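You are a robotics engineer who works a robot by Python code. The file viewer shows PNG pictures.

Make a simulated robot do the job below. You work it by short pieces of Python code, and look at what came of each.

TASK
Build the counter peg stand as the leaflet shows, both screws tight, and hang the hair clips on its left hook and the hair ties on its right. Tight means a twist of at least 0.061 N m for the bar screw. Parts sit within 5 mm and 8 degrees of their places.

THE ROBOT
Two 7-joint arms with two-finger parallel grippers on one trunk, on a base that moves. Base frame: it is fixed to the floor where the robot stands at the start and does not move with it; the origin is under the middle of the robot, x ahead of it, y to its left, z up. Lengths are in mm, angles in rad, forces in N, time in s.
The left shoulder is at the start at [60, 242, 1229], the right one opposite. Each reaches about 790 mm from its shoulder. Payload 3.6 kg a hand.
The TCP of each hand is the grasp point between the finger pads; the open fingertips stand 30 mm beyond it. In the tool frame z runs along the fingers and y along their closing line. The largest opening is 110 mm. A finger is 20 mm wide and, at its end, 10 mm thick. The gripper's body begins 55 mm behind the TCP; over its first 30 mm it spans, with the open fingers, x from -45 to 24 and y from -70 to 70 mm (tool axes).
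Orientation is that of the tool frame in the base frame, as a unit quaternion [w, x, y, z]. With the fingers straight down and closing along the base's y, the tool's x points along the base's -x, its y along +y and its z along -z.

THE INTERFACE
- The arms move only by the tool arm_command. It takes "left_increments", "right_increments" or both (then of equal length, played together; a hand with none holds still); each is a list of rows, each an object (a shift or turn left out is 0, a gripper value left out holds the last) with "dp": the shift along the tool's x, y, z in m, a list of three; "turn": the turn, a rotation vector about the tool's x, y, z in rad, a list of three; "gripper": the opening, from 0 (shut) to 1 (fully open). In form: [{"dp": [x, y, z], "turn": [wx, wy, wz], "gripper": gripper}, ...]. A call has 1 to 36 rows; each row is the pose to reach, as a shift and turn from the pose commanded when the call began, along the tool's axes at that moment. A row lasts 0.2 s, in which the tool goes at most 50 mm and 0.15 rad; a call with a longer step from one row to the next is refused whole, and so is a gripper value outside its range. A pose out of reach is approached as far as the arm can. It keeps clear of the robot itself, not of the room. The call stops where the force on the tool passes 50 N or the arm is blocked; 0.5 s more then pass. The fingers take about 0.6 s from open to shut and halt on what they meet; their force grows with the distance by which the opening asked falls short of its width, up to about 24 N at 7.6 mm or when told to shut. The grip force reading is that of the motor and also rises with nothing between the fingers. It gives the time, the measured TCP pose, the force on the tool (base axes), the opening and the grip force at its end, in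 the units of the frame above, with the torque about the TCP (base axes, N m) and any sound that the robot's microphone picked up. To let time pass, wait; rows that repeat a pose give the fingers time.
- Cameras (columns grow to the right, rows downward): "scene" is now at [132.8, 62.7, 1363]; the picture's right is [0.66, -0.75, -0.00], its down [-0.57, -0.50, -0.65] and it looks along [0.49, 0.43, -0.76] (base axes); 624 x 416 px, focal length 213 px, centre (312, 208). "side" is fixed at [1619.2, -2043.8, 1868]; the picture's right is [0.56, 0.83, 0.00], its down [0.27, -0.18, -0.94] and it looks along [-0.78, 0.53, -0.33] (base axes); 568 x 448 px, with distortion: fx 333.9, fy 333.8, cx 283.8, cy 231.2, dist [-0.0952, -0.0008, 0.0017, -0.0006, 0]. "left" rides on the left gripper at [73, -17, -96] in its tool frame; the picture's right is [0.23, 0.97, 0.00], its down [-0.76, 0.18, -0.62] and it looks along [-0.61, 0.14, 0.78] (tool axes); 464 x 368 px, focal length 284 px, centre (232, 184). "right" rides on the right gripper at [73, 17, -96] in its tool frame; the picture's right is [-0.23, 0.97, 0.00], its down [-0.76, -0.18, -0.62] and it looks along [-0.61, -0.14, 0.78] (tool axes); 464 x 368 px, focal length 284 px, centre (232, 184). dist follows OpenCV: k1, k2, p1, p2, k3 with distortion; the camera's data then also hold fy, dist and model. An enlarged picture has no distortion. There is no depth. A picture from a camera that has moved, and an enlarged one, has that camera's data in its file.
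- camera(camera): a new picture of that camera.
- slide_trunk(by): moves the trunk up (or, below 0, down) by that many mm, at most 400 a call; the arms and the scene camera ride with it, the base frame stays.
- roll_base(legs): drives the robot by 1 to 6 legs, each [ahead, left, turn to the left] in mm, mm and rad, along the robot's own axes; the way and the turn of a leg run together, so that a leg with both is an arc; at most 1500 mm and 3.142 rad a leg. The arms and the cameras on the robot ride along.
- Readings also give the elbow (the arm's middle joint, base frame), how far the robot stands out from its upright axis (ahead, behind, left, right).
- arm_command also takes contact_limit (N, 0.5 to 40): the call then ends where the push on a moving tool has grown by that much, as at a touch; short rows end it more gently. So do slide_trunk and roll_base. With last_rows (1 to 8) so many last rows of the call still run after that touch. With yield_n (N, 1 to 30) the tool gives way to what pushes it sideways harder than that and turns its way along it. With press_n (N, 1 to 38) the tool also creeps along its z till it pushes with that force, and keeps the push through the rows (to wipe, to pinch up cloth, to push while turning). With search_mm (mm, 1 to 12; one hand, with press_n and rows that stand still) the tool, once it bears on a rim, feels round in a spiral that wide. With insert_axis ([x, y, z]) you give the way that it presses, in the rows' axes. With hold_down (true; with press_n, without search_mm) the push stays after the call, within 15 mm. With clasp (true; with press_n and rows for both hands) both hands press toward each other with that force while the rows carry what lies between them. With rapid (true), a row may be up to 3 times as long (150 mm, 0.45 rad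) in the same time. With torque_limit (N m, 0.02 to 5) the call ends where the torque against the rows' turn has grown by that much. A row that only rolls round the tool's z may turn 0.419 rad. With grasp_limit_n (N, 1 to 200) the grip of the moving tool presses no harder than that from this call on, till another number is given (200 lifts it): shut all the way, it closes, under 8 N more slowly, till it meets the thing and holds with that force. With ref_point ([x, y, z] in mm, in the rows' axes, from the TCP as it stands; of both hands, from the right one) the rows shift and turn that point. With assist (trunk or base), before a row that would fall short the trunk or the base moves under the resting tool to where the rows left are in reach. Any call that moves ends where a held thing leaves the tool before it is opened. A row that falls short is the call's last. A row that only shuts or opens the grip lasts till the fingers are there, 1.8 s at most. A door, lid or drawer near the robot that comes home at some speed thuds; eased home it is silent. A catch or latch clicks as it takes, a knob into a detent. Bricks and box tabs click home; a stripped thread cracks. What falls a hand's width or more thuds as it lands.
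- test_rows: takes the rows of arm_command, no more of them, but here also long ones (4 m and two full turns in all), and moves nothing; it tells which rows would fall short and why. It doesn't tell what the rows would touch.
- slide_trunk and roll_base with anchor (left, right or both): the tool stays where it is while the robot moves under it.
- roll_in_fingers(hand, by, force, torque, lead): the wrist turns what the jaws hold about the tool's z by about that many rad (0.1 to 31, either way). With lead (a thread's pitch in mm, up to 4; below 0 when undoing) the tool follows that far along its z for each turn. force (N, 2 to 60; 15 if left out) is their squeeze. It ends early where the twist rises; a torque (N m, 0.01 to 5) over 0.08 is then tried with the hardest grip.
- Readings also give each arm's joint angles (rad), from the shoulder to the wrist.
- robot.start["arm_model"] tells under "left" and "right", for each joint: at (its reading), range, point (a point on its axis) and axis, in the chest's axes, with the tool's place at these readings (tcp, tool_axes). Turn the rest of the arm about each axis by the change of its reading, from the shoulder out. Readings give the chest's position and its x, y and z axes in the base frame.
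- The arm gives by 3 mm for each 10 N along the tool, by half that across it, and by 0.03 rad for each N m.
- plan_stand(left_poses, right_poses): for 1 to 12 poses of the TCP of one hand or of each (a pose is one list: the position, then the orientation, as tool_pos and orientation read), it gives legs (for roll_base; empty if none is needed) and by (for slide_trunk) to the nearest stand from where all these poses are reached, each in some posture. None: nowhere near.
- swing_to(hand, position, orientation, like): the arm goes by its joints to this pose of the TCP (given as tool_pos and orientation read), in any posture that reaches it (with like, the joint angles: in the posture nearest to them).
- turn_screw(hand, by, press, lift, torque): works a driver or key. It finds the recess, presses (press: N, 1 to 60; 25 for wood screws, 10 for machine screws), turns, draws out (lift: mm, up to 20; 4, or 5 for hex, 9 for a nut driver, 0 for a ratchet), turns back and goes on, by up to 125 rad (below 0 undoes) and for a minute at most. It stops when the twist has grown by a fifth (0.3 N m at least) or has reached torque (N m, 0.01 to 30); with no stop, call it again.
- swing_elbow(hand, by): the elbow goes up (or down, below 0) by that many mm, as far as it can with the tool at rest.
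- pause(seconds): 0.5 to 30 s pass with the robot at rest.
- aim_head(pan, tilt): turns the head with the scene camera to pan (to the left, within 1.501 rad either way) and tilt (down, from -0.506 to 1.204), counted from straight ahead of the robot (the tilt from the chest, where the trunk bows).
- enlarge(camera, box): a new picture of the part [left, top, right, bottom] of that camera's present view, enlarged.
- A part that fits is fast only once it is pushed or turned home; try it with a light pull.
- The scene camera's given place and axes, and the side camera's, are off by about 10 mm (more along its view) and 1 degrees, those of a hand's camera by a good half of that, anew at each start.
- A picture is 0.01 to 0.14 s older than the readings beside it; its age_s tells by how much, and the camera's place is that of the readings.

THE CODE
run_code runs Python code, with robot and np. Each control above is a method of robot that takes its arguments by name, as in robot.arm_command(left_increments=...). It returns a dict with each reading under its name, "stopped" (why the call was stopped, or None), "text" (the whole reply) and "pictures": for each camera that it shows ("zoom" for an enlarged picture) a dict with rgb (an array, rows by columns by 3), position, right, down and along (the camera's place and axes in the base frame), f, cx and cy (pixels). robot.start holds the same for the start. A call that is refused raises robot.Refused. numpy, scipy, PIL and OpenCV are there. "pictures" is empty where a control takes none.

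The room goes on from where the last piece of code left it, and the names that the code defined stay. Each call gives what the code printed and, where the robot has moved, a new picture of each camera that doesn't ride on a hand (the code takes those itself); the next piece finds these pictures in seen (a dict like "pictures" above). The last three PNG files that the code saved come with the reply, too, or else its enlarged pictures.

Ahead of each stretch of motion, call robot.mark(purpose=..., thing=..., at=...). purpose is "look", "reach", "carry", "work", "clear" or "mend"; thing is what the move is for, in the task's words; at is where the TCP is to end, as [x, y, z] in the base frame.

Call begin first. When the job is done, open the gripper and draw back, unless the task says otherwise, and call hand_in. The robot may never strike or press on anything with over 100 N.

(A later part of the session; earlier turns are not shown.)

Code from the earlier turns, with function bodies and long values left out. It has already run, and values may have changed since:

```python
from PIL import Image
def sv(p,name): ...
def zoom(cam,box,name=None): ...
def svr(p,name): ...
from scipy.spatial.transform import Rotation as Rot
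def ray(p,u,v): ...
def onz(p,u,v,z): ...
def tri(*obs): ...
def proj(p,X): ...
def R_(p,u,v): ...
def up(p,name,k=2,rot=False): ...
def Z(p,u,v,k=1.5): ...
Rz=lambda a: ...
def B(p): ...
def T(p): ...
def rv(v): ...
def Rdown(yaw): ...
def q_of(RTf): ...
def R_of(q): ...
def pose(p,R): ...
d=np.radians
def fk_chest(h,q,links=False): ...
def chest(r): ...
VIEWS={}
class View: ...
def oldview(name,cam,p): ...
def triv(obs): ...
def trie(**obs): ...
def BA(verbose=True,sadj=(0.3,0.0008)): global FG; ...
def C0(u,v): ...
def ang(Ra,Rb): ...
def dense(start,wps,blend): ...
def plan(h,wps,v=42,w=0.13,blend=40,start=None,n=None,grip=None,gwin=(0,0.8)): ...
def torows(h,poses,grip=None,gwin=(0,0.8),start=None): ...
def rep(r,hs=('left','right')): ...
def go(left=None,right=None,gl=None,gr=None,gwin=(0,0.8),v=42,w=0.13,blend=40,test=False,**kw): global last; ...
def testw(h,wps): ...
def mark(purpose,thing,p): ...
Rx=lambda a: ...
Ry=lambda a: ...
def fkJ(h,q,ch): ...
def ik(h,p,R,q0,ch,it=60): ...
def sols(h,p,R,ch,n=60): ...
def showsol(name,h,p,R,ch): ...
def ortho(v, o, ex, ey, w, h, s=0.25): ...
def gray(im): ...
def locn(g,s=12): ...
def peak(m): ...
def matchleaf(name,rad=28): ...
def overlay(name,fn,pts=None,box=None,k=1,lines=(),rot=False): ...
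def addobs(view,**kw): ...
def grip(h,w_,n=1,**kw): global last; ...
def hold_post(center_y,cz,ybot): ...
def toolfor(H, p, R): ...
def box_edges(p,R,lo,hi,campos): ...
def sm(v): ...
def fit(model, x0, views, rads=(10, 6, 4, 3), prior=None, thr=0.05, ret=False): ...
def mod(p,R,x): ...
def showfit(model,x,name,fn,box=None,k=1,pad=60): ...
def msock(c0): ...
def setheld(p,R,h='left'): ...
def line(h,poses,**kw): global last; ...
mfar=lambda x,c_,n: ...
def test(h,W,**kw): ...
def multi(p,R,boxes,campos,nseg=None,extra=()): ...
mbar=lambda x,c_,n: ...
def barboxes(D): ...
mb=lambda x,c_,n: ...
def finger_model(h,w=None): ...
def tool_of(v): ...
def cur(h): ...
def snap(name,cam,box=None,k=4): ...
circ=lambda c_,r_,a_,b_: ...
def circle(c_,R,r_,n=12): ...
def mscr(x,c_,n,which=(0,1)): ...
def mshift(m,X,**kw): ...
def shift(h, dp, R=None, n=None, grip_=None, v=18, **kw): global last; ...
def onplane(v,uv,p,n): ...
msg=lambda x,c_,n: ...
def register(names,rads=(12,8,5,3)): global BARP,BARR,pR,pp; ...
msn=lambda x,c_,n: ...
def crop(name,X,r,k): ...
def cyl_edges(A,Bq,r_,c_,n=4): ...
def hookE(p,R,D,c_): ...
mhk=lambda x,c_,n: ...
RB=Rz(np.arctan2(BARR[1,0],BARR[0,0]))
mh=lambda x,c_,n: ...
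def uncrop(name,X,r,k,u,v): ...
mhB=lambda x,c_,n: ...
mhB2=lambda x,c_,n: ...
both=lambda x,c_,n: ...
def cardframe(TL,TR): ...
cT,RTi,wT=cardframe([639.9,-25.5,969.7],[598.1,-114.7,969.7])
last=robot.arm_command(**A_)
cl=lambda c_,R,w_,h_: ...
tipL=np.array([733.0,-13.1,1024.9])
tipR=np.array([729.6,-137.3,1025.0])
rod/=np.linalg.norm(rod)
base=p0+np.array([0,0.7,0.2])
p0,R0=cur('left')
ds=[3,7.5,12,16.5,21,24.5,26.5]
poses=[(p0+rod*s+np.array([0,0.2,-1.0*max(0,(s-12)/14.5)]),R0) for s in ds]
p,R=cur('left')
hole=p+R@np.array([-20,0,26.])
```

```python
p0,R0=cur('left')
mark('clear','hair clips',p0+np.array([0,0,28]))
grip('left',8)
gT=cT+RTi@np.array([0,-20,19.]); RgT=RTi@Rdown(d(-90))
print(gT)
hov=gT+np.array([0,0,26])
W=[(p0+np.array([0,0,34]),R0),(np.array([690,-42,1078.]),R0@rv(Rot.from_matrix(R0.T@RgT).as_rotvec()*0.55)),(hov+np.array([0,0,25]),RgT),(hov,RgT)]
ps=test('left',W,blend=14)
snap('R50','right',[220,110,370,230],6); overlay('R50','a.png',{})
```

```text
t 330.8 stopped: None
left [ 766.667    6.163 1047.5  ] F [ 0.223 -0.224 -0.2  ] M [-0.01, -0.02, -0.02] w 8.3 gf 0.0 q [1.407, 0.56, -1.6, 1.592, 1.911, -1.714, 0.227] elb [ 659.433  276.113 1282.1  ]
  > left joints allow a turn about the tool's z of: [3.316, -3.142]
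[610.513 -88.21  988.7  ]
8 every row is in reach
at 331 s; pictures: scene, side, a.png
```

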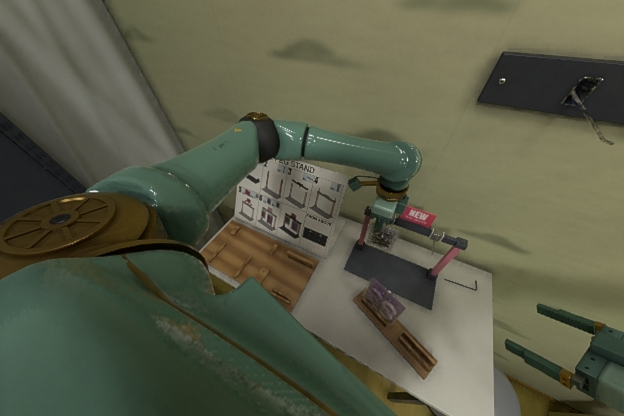

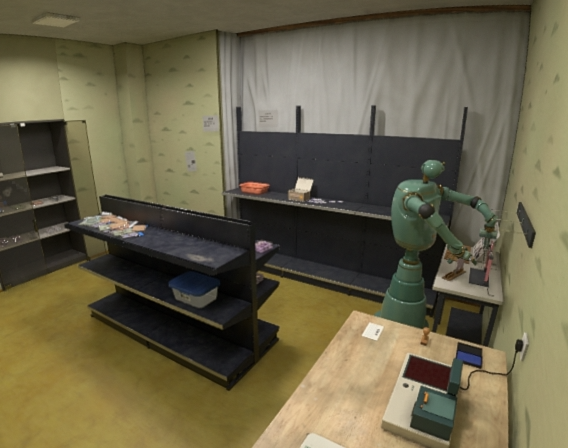

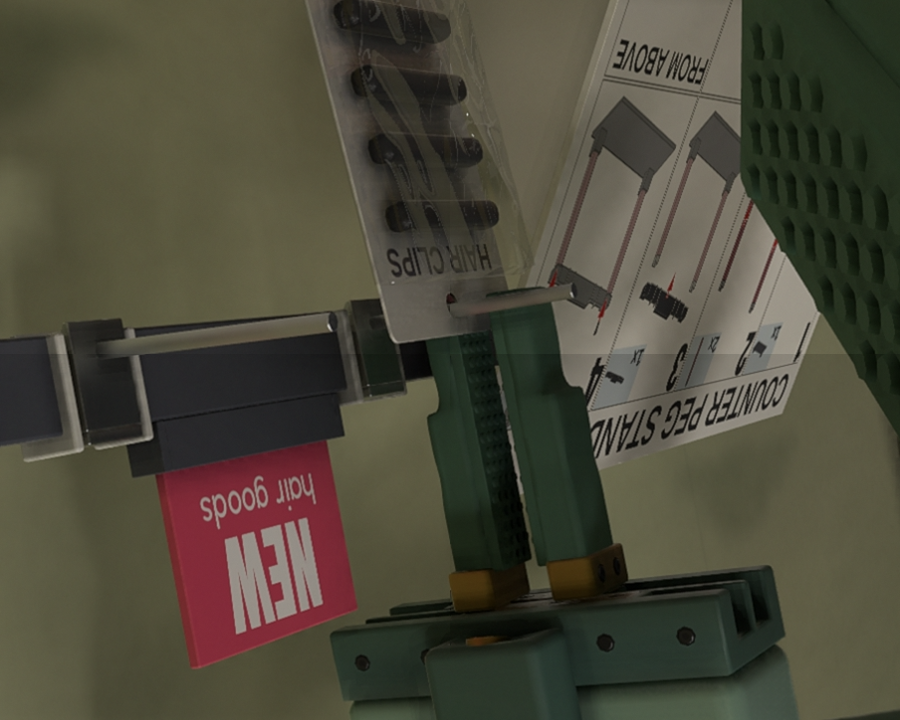

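```python
p0,R0=cur('left')
up=[(p0+np.array([0,0,z]),R0) for z in (7,20)]
W=[(p0+np.array([-2,0,38]),R0),(np.array([690,-42,1080.]),R0@rv(Rot.from_matrix(R0.T@RgT).as_rotvec()*0.55)),(hov+np.array([0,0,22]),RgT),(hov,RgT)]
ps=up+plan('left',W,v=36,blend=14,start=up[-1])
for p,R in ps: print(p)
rows=torows('left',ps)
for i,r in enumerate(rows): r['gripper']=(8 if i<5 else 13)/110
print(robot.test_rows(left_increments=rows)['text'])
mark('reach','hair ties',hov)
last=robot.arm_command(left_increments=rows); rep(last,['left'])
print(cur('left'),hov)
snap('R51','right',None,1); overlay('R51','a.png',{'cT':cT,'g':gT},k=2)
snap('L51','left',None,1); overlay('L51','b.png',{'cT':cT,'g':gT-np.array([0,0,19])},k=2)
snap('S51','scene',[340,240,444,330],6); overlay('S51','c.png',{'cT':cT,'g':gT-np.array([0,0,19])})
```

```text
[ 766.527    5.668 1054.014]
[ 766.527    5.668 1067.014]
[ 765.646    5.668 1074.946]
[ 749.541   -3.917 1084.006]
[ 722.69   -21.092 1082.199]
[ 695.845  -38.22  1080.053]
[ 670.188  -53.518 1069.208]
[ 645.218  -68.034 1055.605]
[ 620.262  -82.543 1041.971]
[ 610.513  -88.21  1022.681]
[ 610.513  -88.21  1014.7  ]
every row is in reach
t 333.4 stopped: None
left [ 611.758  -88.526 1013.6  ] F [0.761 0.401 0.3  ] M [0.04, 0.01, -0.05] w 13.5 gf 0.0 q [1.342, 0.288, -1.719, 1.845, 1.782, -1.724, 0.374] elb [ 664.326  190.42  1253.9  ]
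  > left joints allow a turn about the tool's z of: [3.491, -2.618]
(array([ 611.518,  -88.226, 1013.493]), array([[ 0.421,  0.907, -0.   ],
       [ 0.907, -0.421,  0.006],
       [ 0.005, -0.003, -1.   ]])) [ 610.513  -88.21  1014.7  ]
at 333 s; pictures: scene, side, a.png, b.png, c.png
```

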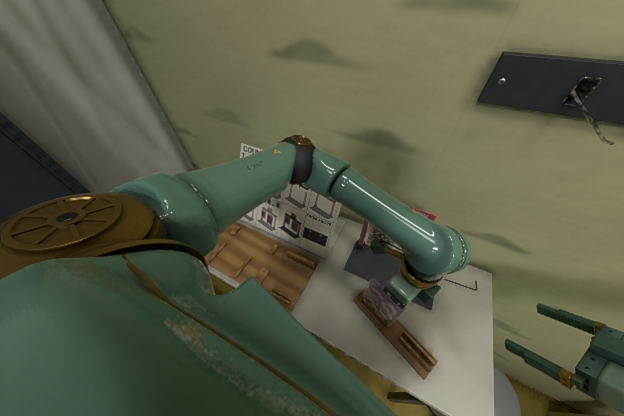

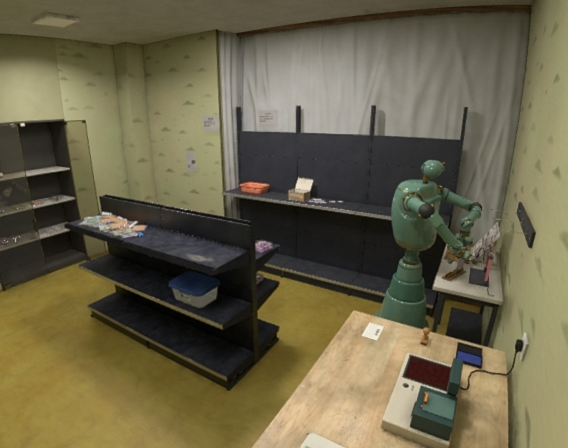

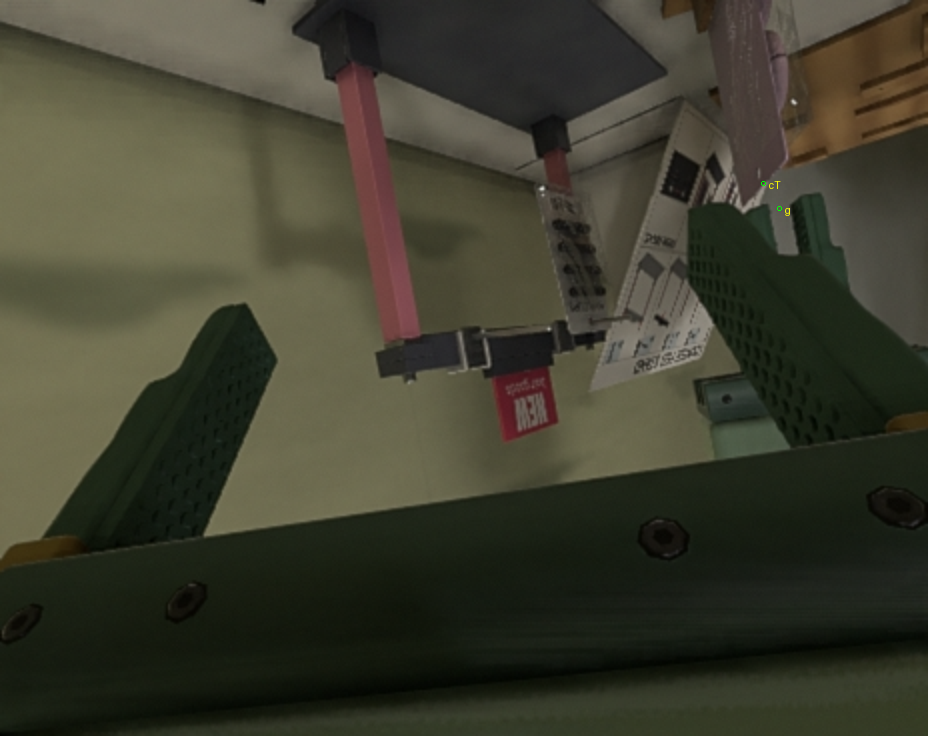

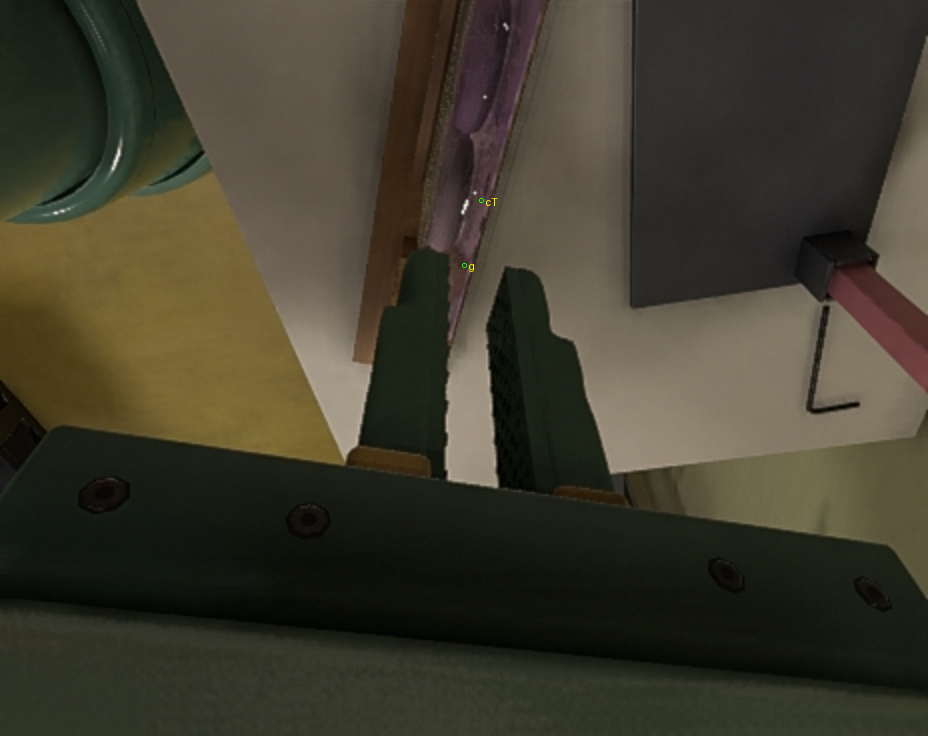

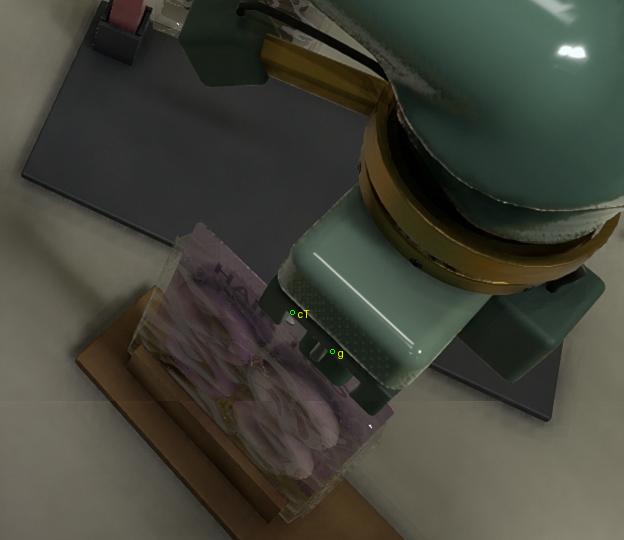

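```python
p,R=cur('left')
TLc=cT+RTi@np.array([0,wT/2,0]); TRc=cT-RTi@np.array([0,wT/2,0])
tipc=p+R@np.array([0,0,30.])
f1=[p+R@np.array([sx*10,6.7,30.]) for sx in(-1,1)]; f2=[p+R@np.array([sx*10,-6.7,30.]) for sx in(-1,1)]
snap('R52','right',[340,40,440,140],6); overlay('R52','a.png',{'cT':cT,'tip':tipc},lines=[(TLc,TRc),tuple(f1),tuple(f2)])
snap('L52','left',[180,60,300,190],6); overlay('L52','b.png',{'cT':cT,'tip':tipc},lines=[(TLc,TRc),tuple(f1),tuple(f2)])
```

```text
at 333 s; pictures: a.png, b.png
```

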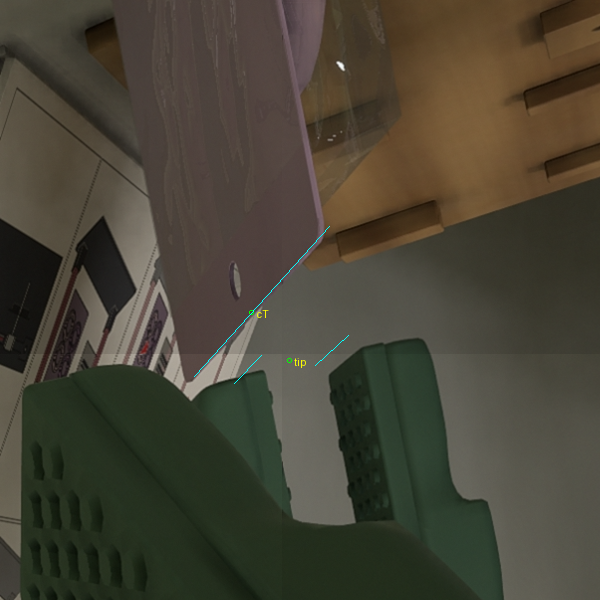

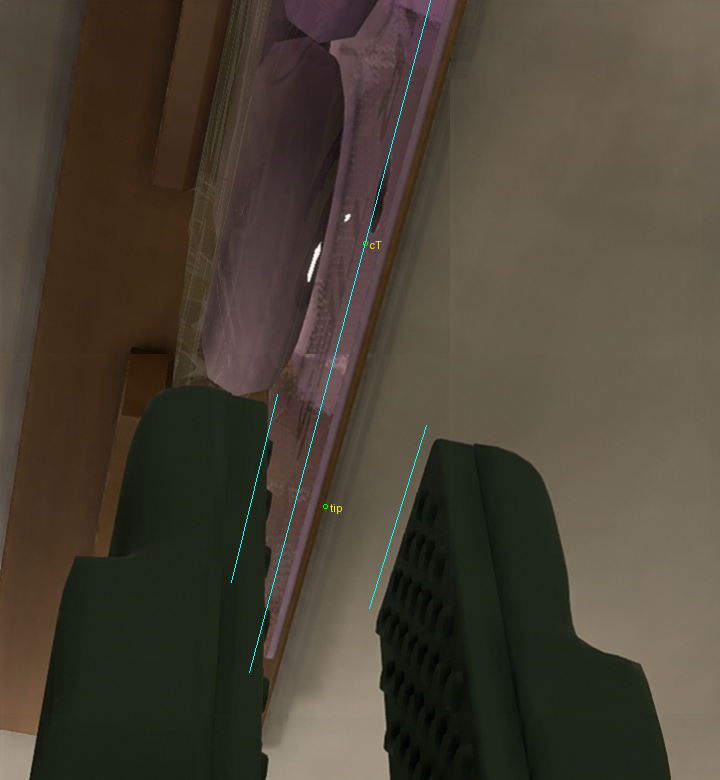

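```python
gT2=gT+RTi@np.array([1.6,0,-0.5])
mark('reach','hair ties',gT2)
p0,R0=cur('left')
shift('left',gT2-p0,R=RgT,n=6,contact_limit=2)
print(cur('left')[0],gT2)
snap('R53','right',[340,40,440,140],6); overlay('R53','a.png',{})
snap('L53','left',[180,60,300,190],6); overlay('L53','b.png',{})
```

```text
t 335.1 stopped: None
left [610.64  -89.195 988.4  ] F [-0.224 -0.223 -0.4  ] M [0.01, 0.02, 0.01] w 13.5 gf 0.2 q [1.285, 0.284, -1.731, 1.808, 1.705, -1.686, 0.33] elb [ 660.975  193.331 1234.6  ]
  > left joints allow a turn about the tool's z of: [3.316, -2.618]
[610.574 -88.612 987.726] [611.962 -88.889 988.2  ]
at 335 s; pictures: scene, side, a.png, b.png
```

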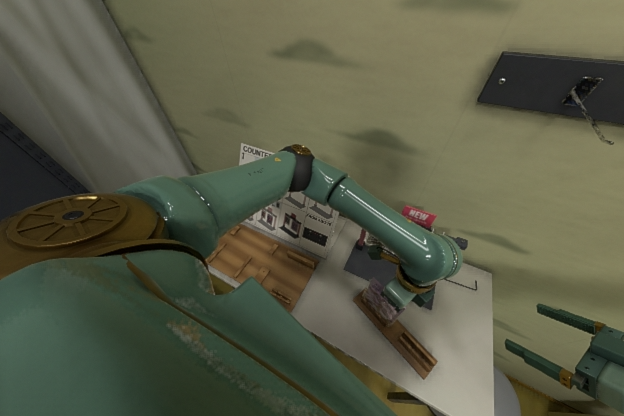

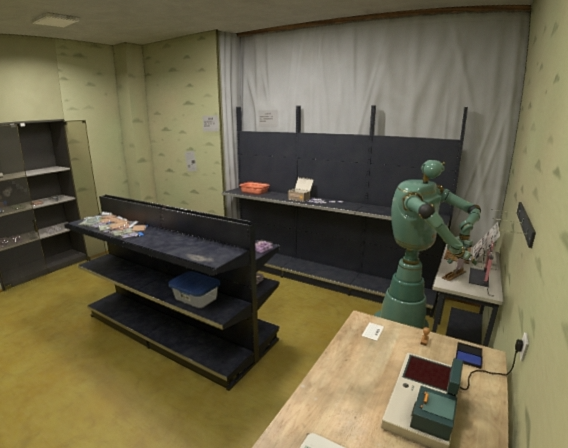

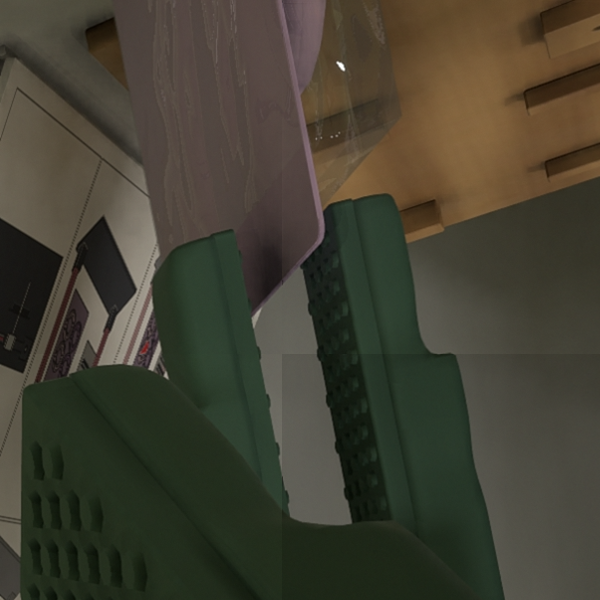

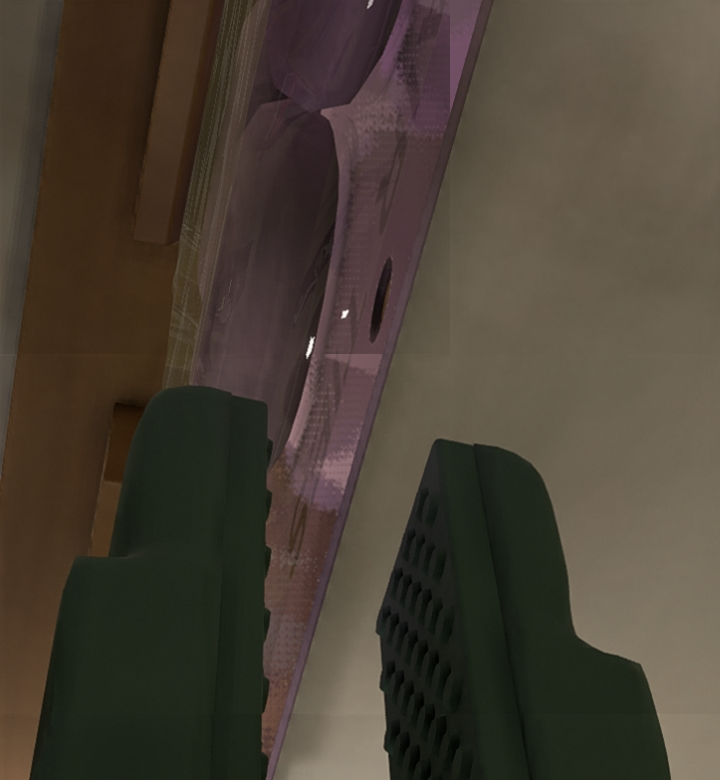

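```python
grip('left',0)
p0,R0=cur('left')
holeT=cT+np.array([0,0,-8.5])
hT=R0.T@(holeT-p0); print('hole in tool',hT); hT[1]=0
snap('L54','left',[180,60,300,190],6); overlay('L54','a.png',{'h':p0+R0@hT})
RhT=RB@Rdown(d(-90))
hovT=tipR-rod*11-RhT@hT
print(hovT)
up=[(p0+np.array([0,0,z]),R0) for z in (4,14,28)]
W=[(p0+np.array([0,0,58]),R0),(hovT+np.array([-28,0,1.]),RhT),(hovT,RhT)]
ps=up+plan('left',W,v=26,w=0.1,blend=16,start=up[-1])
for p,R in ps: print(p)
rowsT=torows('left',ps)
print(robot.test_rows(left_increments=rowsT)['text'])
```

```text
t 335.9 stopped: None
left [611.175 -89.912 988.9  ] F [-0.895 -0.222  0.7  ] M [-0.01, 0.04, -0.01] w 0.3 gf 22.3 q [1.285, 0.284, -1.73, 1.806, 1.707, -1.686, 0.328] elb [ 660.975  193.331 1234.6  ]
  > left joints allow a turn about the tool's z of: [3.316, -2.618]
hole in tool [20.736 -1.356 27.728]
[ 718.013 -157.687 1053.767]
[611.253 -89.377 992.932]
[ 611.253  -89.377 1002.932]
[ 611.253  -89.377 1016.932]
[ 611.253  -89.377 1022.562]
[ 612.215  -90.211 1039.297]
[ 626.493 -102.594 1048.448]
[ 643.086 -116.986 1050.099]
[ 659.678 -131.377 1051.749]
[ 676.271 -145.768 1053.4  ]
[ 695.583 -156.691 1054.413]
[ 712.387 -157.687 1053.968]
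[ 718.013 -157.687 1053.767]
every row is in reach
at 336 s; pictures: scene, side, a.png
```

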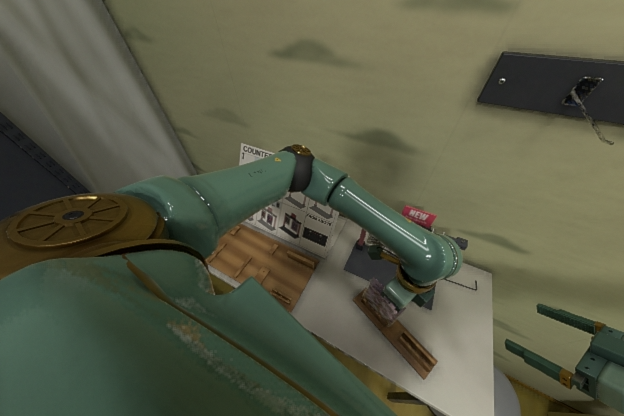

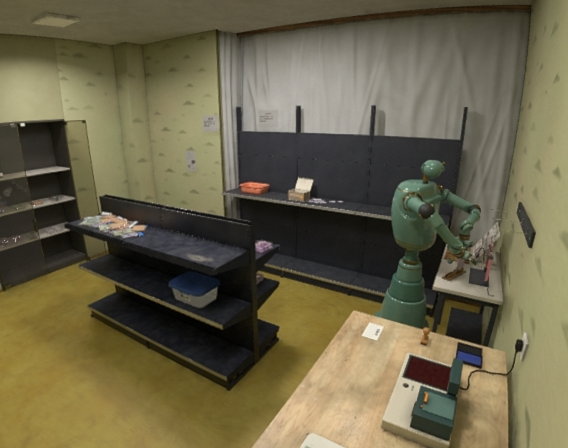

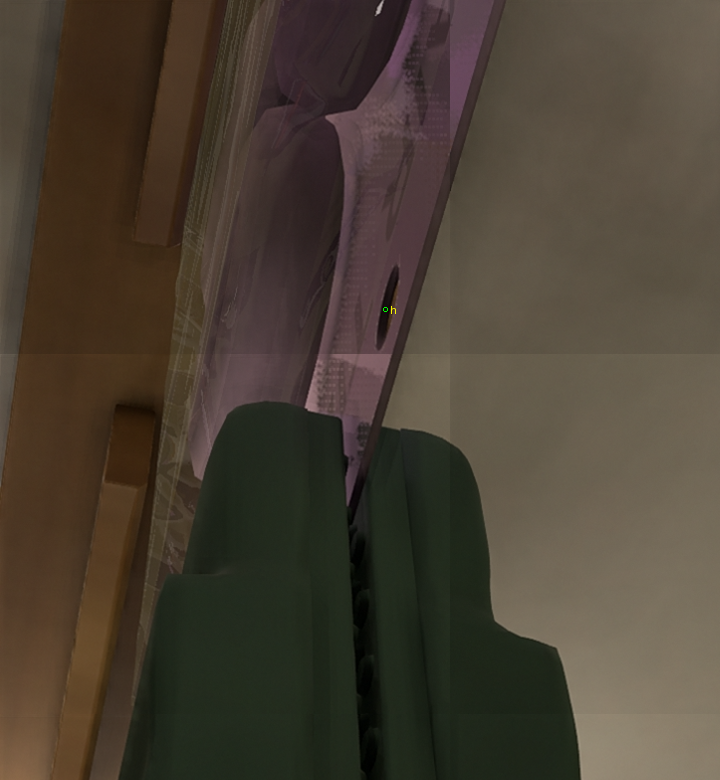

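```python
p0,R0=cur('left')
W=[(p0+np.array([0,0,62]),R0),(hovT+np.array([-28,0,0.]),RhT),(hovT-np.array([0,0,0.5]),RhT)]
mark('carry','hair ties',hovT)
go(left=W,v=22,w=0.1,blend=14)
p,R=cur('left'); hole=p+R@hT; print('hole',hole,'want',tipR-rod*11)
snap('R55','right',[220,110,370,230],6); overlay('R55','a.png',{'tip':tipR,'h':hole},lines=[(tipR-rod*20,tipR+rod*50)])
snap('S55','scene',[380,200,484,269],6); overlay('S55','b.png',{'tip':tipR,'h':hole},lines=[(tipR-rod*20,tipR+rod*50)])
snap('L55','left',[210,60,360,190],6); overlay('L55','c.png',{'tip':tipR,'h':hole},lines=[(tipR-rod*20,tipR+rod*50)])
```

```text
t 338.5 stopped: None
left [ 718.64  -156.692 1053.2  ] F [ 0.805 -0.18  -1.2  ] M [-0.0, 0.01, 0.01] w 0.3 gf 22.5 q [1.428, 0.079, -1.618, 1.267, 1.957, -1.752, 0.389] elb [ 660.258  125.669 1283.3  ]
  > left joints allow a turn about the tool's z of: [3.491, -3.142]
  err [ 0.766  1.248 -0.762] [-0.15, 0.33, -0.21]
hole [ 719.339 -135.788 1024.719] want [ 718.654 -136.961 1026.038]
at 338 s; pictures: scene, side, a.png, b.png, c.png
```

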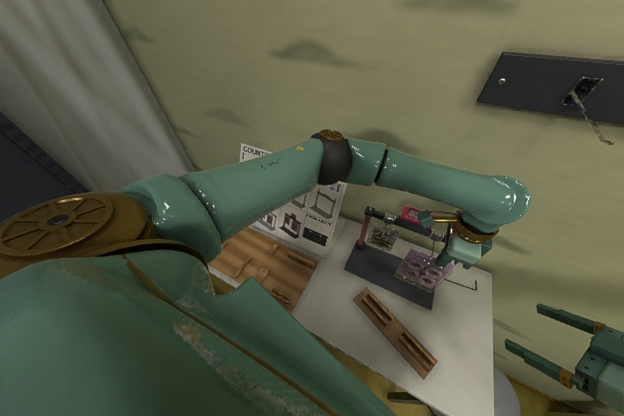

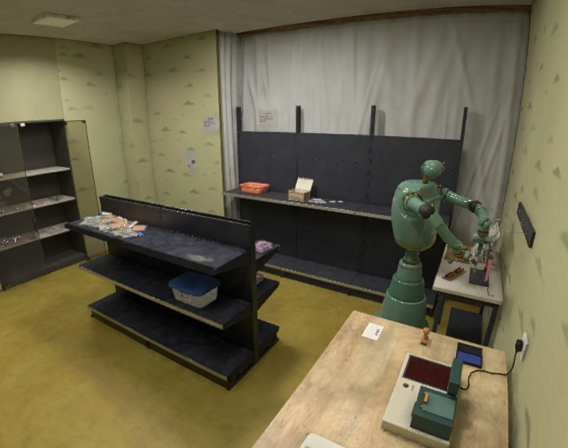

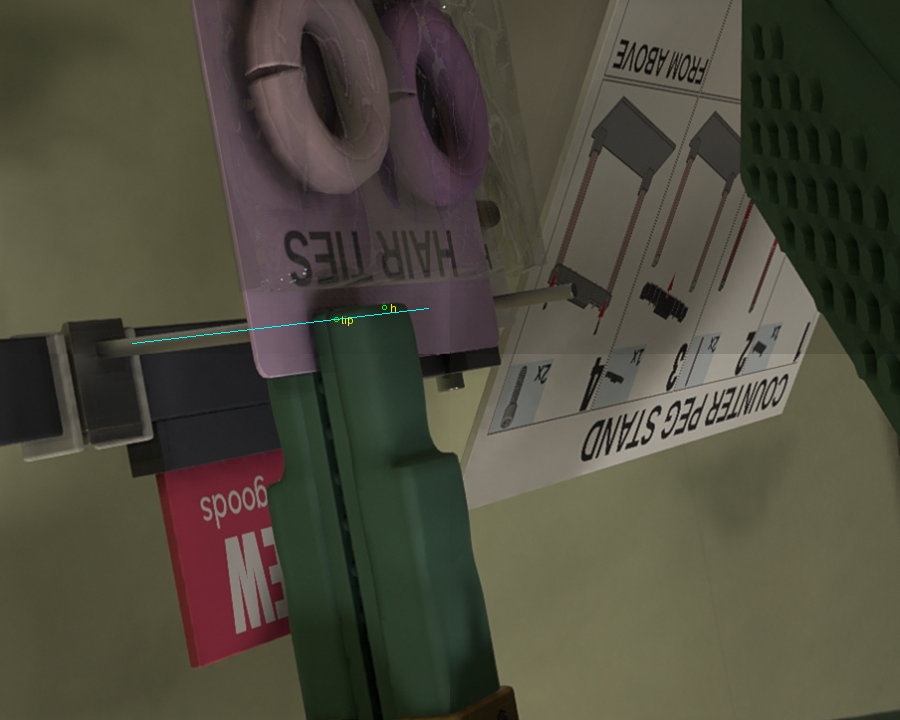

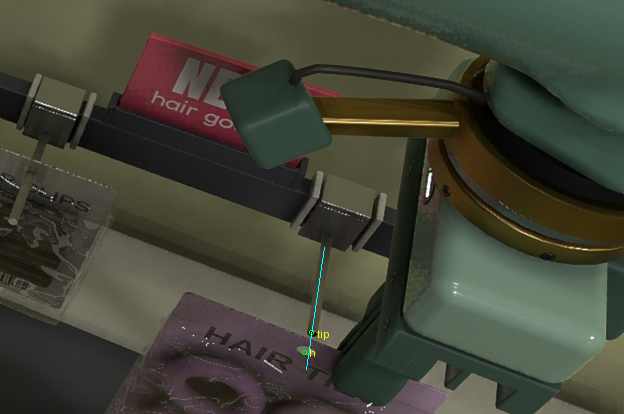

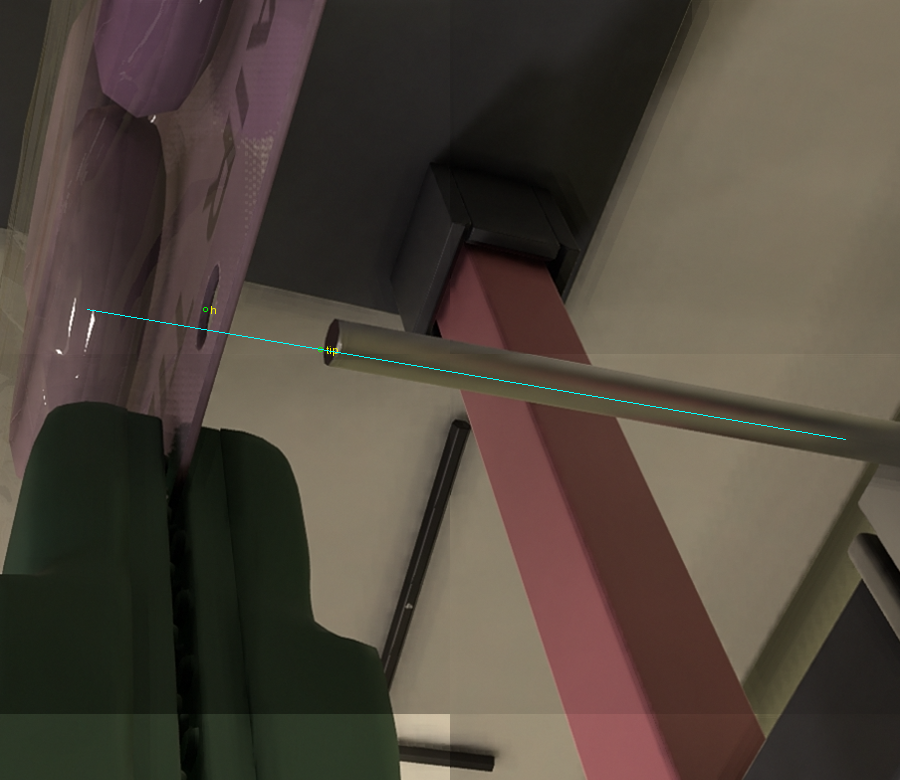

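```python
vS=VIEWS['S55']; vL=VIEWS['L55']
Image.fromarray(vS.img).crop((270,220,370,380)).resize((600,960),Image.BICUBIC).save('a.png')
def resid(v,hpx,a,b):
    a=np.array(a,float);b=np.array(b,float); t=(b-a)/np.linalg.norm(b-a); n=np.array([-t[1],t[0]])
    J=np.array([(v.proj(hole+e)-v.proj(hole))@n for e in (np.array([0,1.,0]),np.array([0,0,1.]))])
    return J,(np.array(hpx)-a)@n
J1,r1=resid(vL,(208,306),(333,342),(850,436))
J2,r2=resid(vS,(303,349),(314,325),(325.5,245))
print(J1,r1,J2,r2); print(np.linalg.solve([J1,J2],[r1,r2]))
# height of the card's top edge from the right camera
vR=VIEWS['R55']; p,R=cur('left')
top=[p+R@(hT+np.array([s*wT/2,0,-8.5])) for s in(-1,1)]
overlay('R55','b.png',{'a':top[0],'b':top[1]},box=[220,280,540,420],k=3,lines=[tuple(top)])
```

```text
[-11.509   5.117] -13.058636988598769 [-2.719  0.787] -7.473181668963934
[ 5.756 10.393]
at 338 s; pictures: a.png, b.png
```

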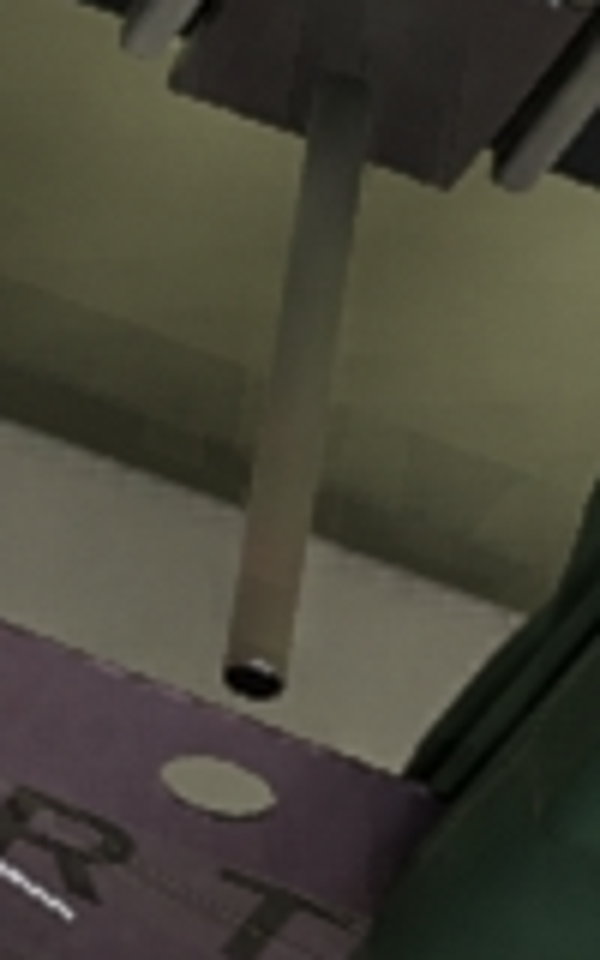

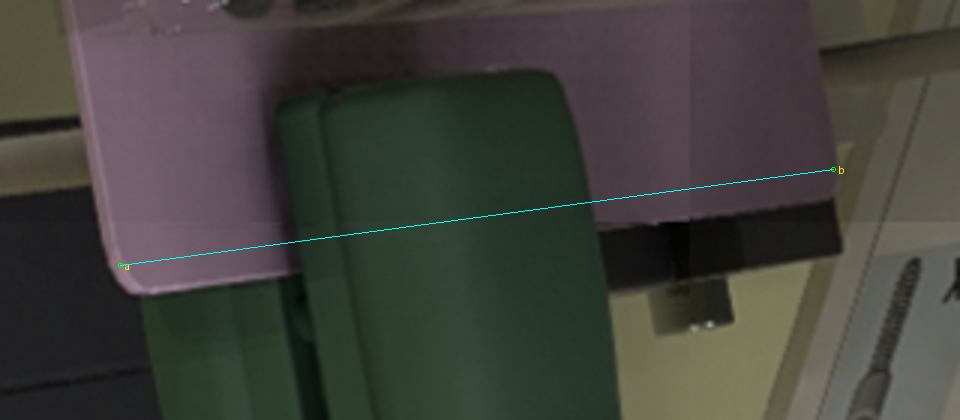

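```python
p0,R0=cur('left')
corr=np.array([0,-1.45,-0.4])
ds=[2,5,7.5,10,12.5,15.5,19.5,24,28.5,33,37.5,41.5,43.5]
poses=[(p0+corr*min(1,s/4.5)+rod*s+np.array([0,0,-0.9*max(0,(s-28)/15.5)]),R0) for s in ds]
mark('carry','hair ties',poses[-1][0])
line('left',poses,contact_limit=2)
p,R=cur('left'); hole=p+R@hT; print('hole',hole,poses[-1][0])
snap('R56','right',[220,110,370,230],6); overlay('R56','a.png',{})
snap('S56','scene',[380,200,484,269],6); overlay('S56','b.png',{})
snap('L56','left',[180,60,330,190],6); overlay('L56','c.png',{})
```

```text
t 341.5 stopped: None
left [ 762.329 -159.479 1049.6  ] F [-0.314 -0.626 -1.1  ] M [-0.01, 0.0, -0.03] w 0.3 gf 23.1 q [1.408, 0.014, -1.574, 1.023, 1.946, -1.754, 0.206] elb [ 652.583  105.241 1278.   ]
  > left joints allow a turn about the tool's z of: [3.142, -3.142]
hole [ 763.147 -139.15  1020.629] [ 762.065 -159.228 1047.099]
at 342 s; pictures: scene, side, a.png, b.png, c.png
```

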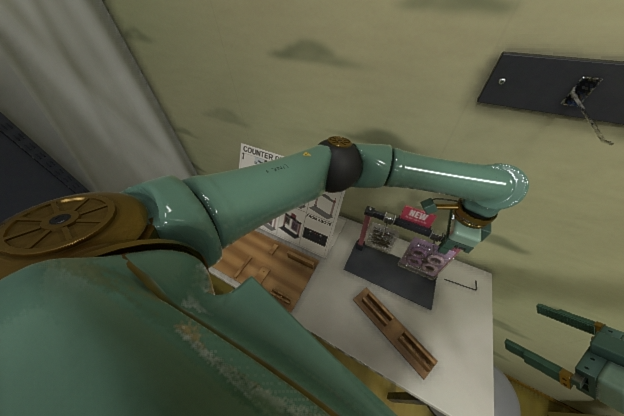

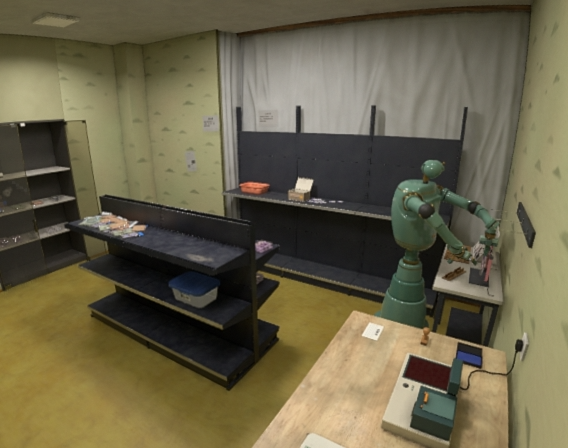

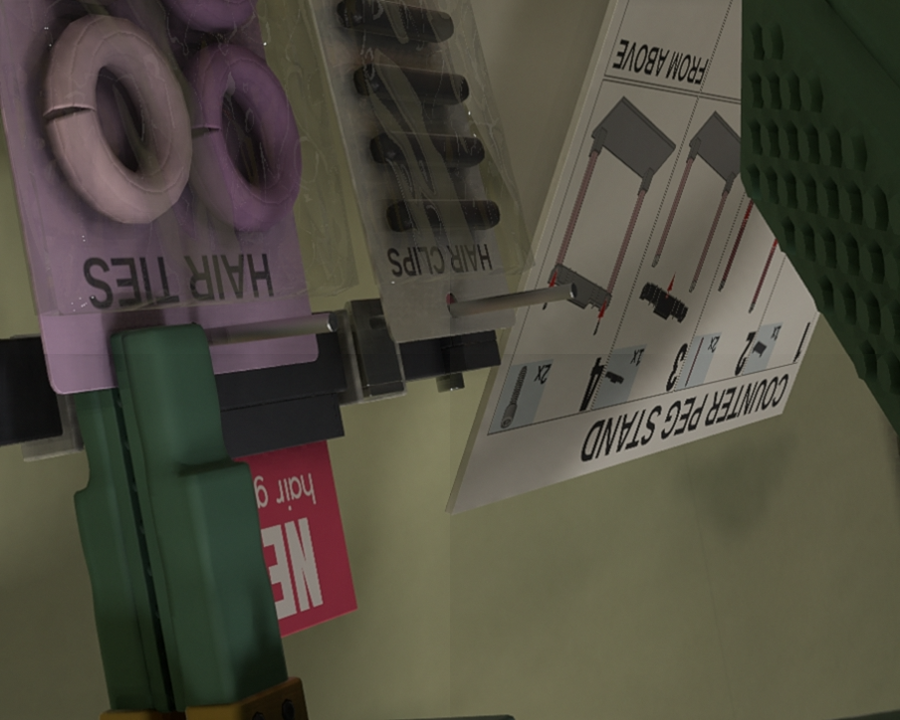

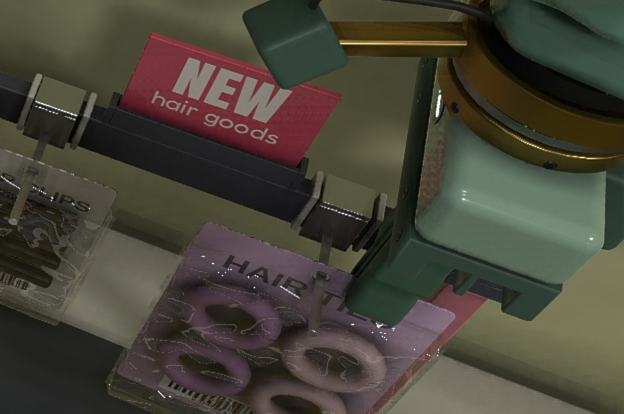

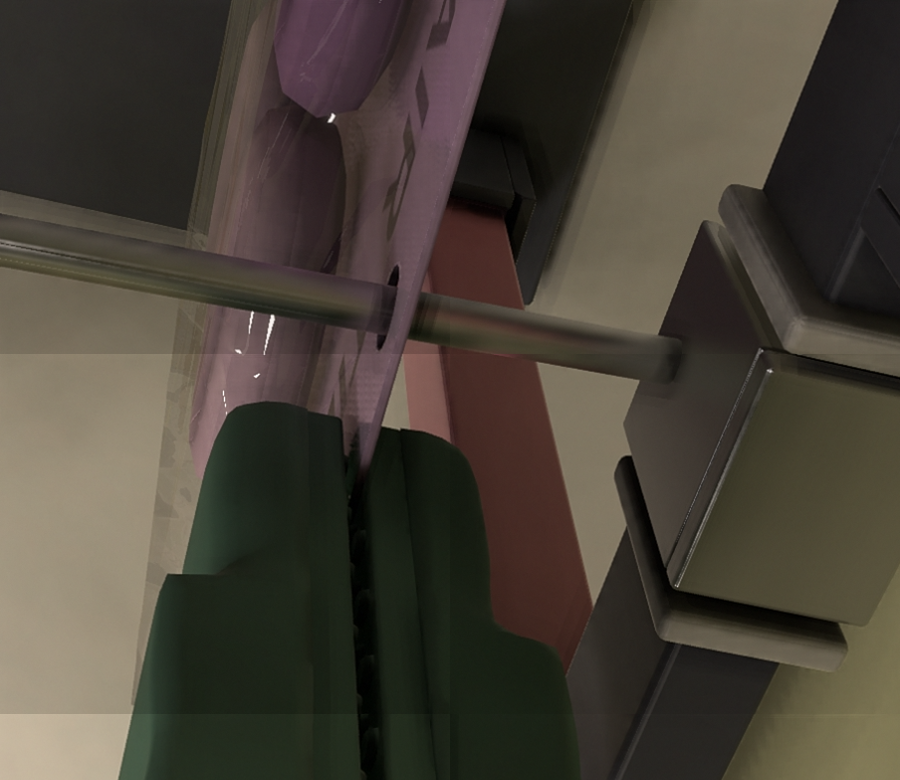

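```python
p0,R0=cur('left')
endp=np.array([570,90,1115.])
mark('clear','hair ties',endp)
grip('left',8)
p0,R0=cur('left')
up=[(p0+np.array([0,0,z]),R0) for z in (7,20)]
W=[(p0+np.array([-3,0,40]),R0),(np.array([660,-120,1100.]),R0),(endp,R0)]
ps=up+plan('left',W,v=36,blend=16,start=up[-1])
rows=torows('left',ps)
for i,(r,(p,R)) in enumerate(zip(rows,ps)):
    r['gripper']=8/110 if i<6 else min(1,8/110+(i-5)*0.2)
    print(p,round(r['gripper'],2))
t=robot.test_rows(left_increments=rows)['text']; print(t)
if 'every row is in reach' in t:
    last=robot.arm_command(left_increments=rows); rep(last,['left'])
snap('R57','right',[120,0,456,250],4); overlay('R57','a.png',{})
snap('S57','scene',[330,180,484,300],6); overlay('S57','b.png',{})
```

```text
t 342.1 stopped: None
left [ 762.507 -160.016 1049.1  ] F [ 0.401 -1.208  0.4  ] M [-0.02, -0.02, 0.01] w 8.6 gf 0.1 q [1.41, 0.01, -1.58, 1.023, 1.939, -1.752, 0.209] elb [ 652.047  106.181 1274.8  ]
  > left joints allow a turn about the tool's z of: [3.142, -3.142]
[ 762.883 -160.01  1055.141] 0.07
[ 762.883 -160.01  1068.141] 0.07
[ 761.576 -160.01  1076.854] 0.07
[ 742.857 -153.19  1090.163] 0.07
[ 710.341 -140.165 1094.023] 0.07
[ 677.825 -127.14  1097.884] 0.07
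[ 653.111 -103.927 1101.148] 0.27
[ 639.26   -71.606 1103.457] 0.47
[ 625.408  -39.285 1105.765] 0.67
[ 611.556   -6.963 1108.074] 0.87
[ 597.704   25.358 1110.383] 1
[ 583.852   57.679 1112.691] 1
[ 573.463   81.92  1114.423] 1
[ 570.   90. 1115.] 1
every row is in reach
t 345.6 stopped: None
left [ 569.555   86.481 1114.6  ] F [-0.535  1.387  0.2  ] M [-0.0, -0.01, -0.02] w 110.0 gf 0.0 q [1.616, 0.892, -1.73, 2.512, 1.995, -1.778, 0.827] elb [ 631.25   369.126 1334.   ]
  > left hand out of reach, approached as far as the arm can: row 14 (row 14: joint 4 at its end (1 is at the shoulder); short by 4.0 mm and 0.0 rad)
  > left joints allow a turn about the tool's z of: [4.363, -2.269]
at 346 s; pictures: scene, side, a.png, b.png
```

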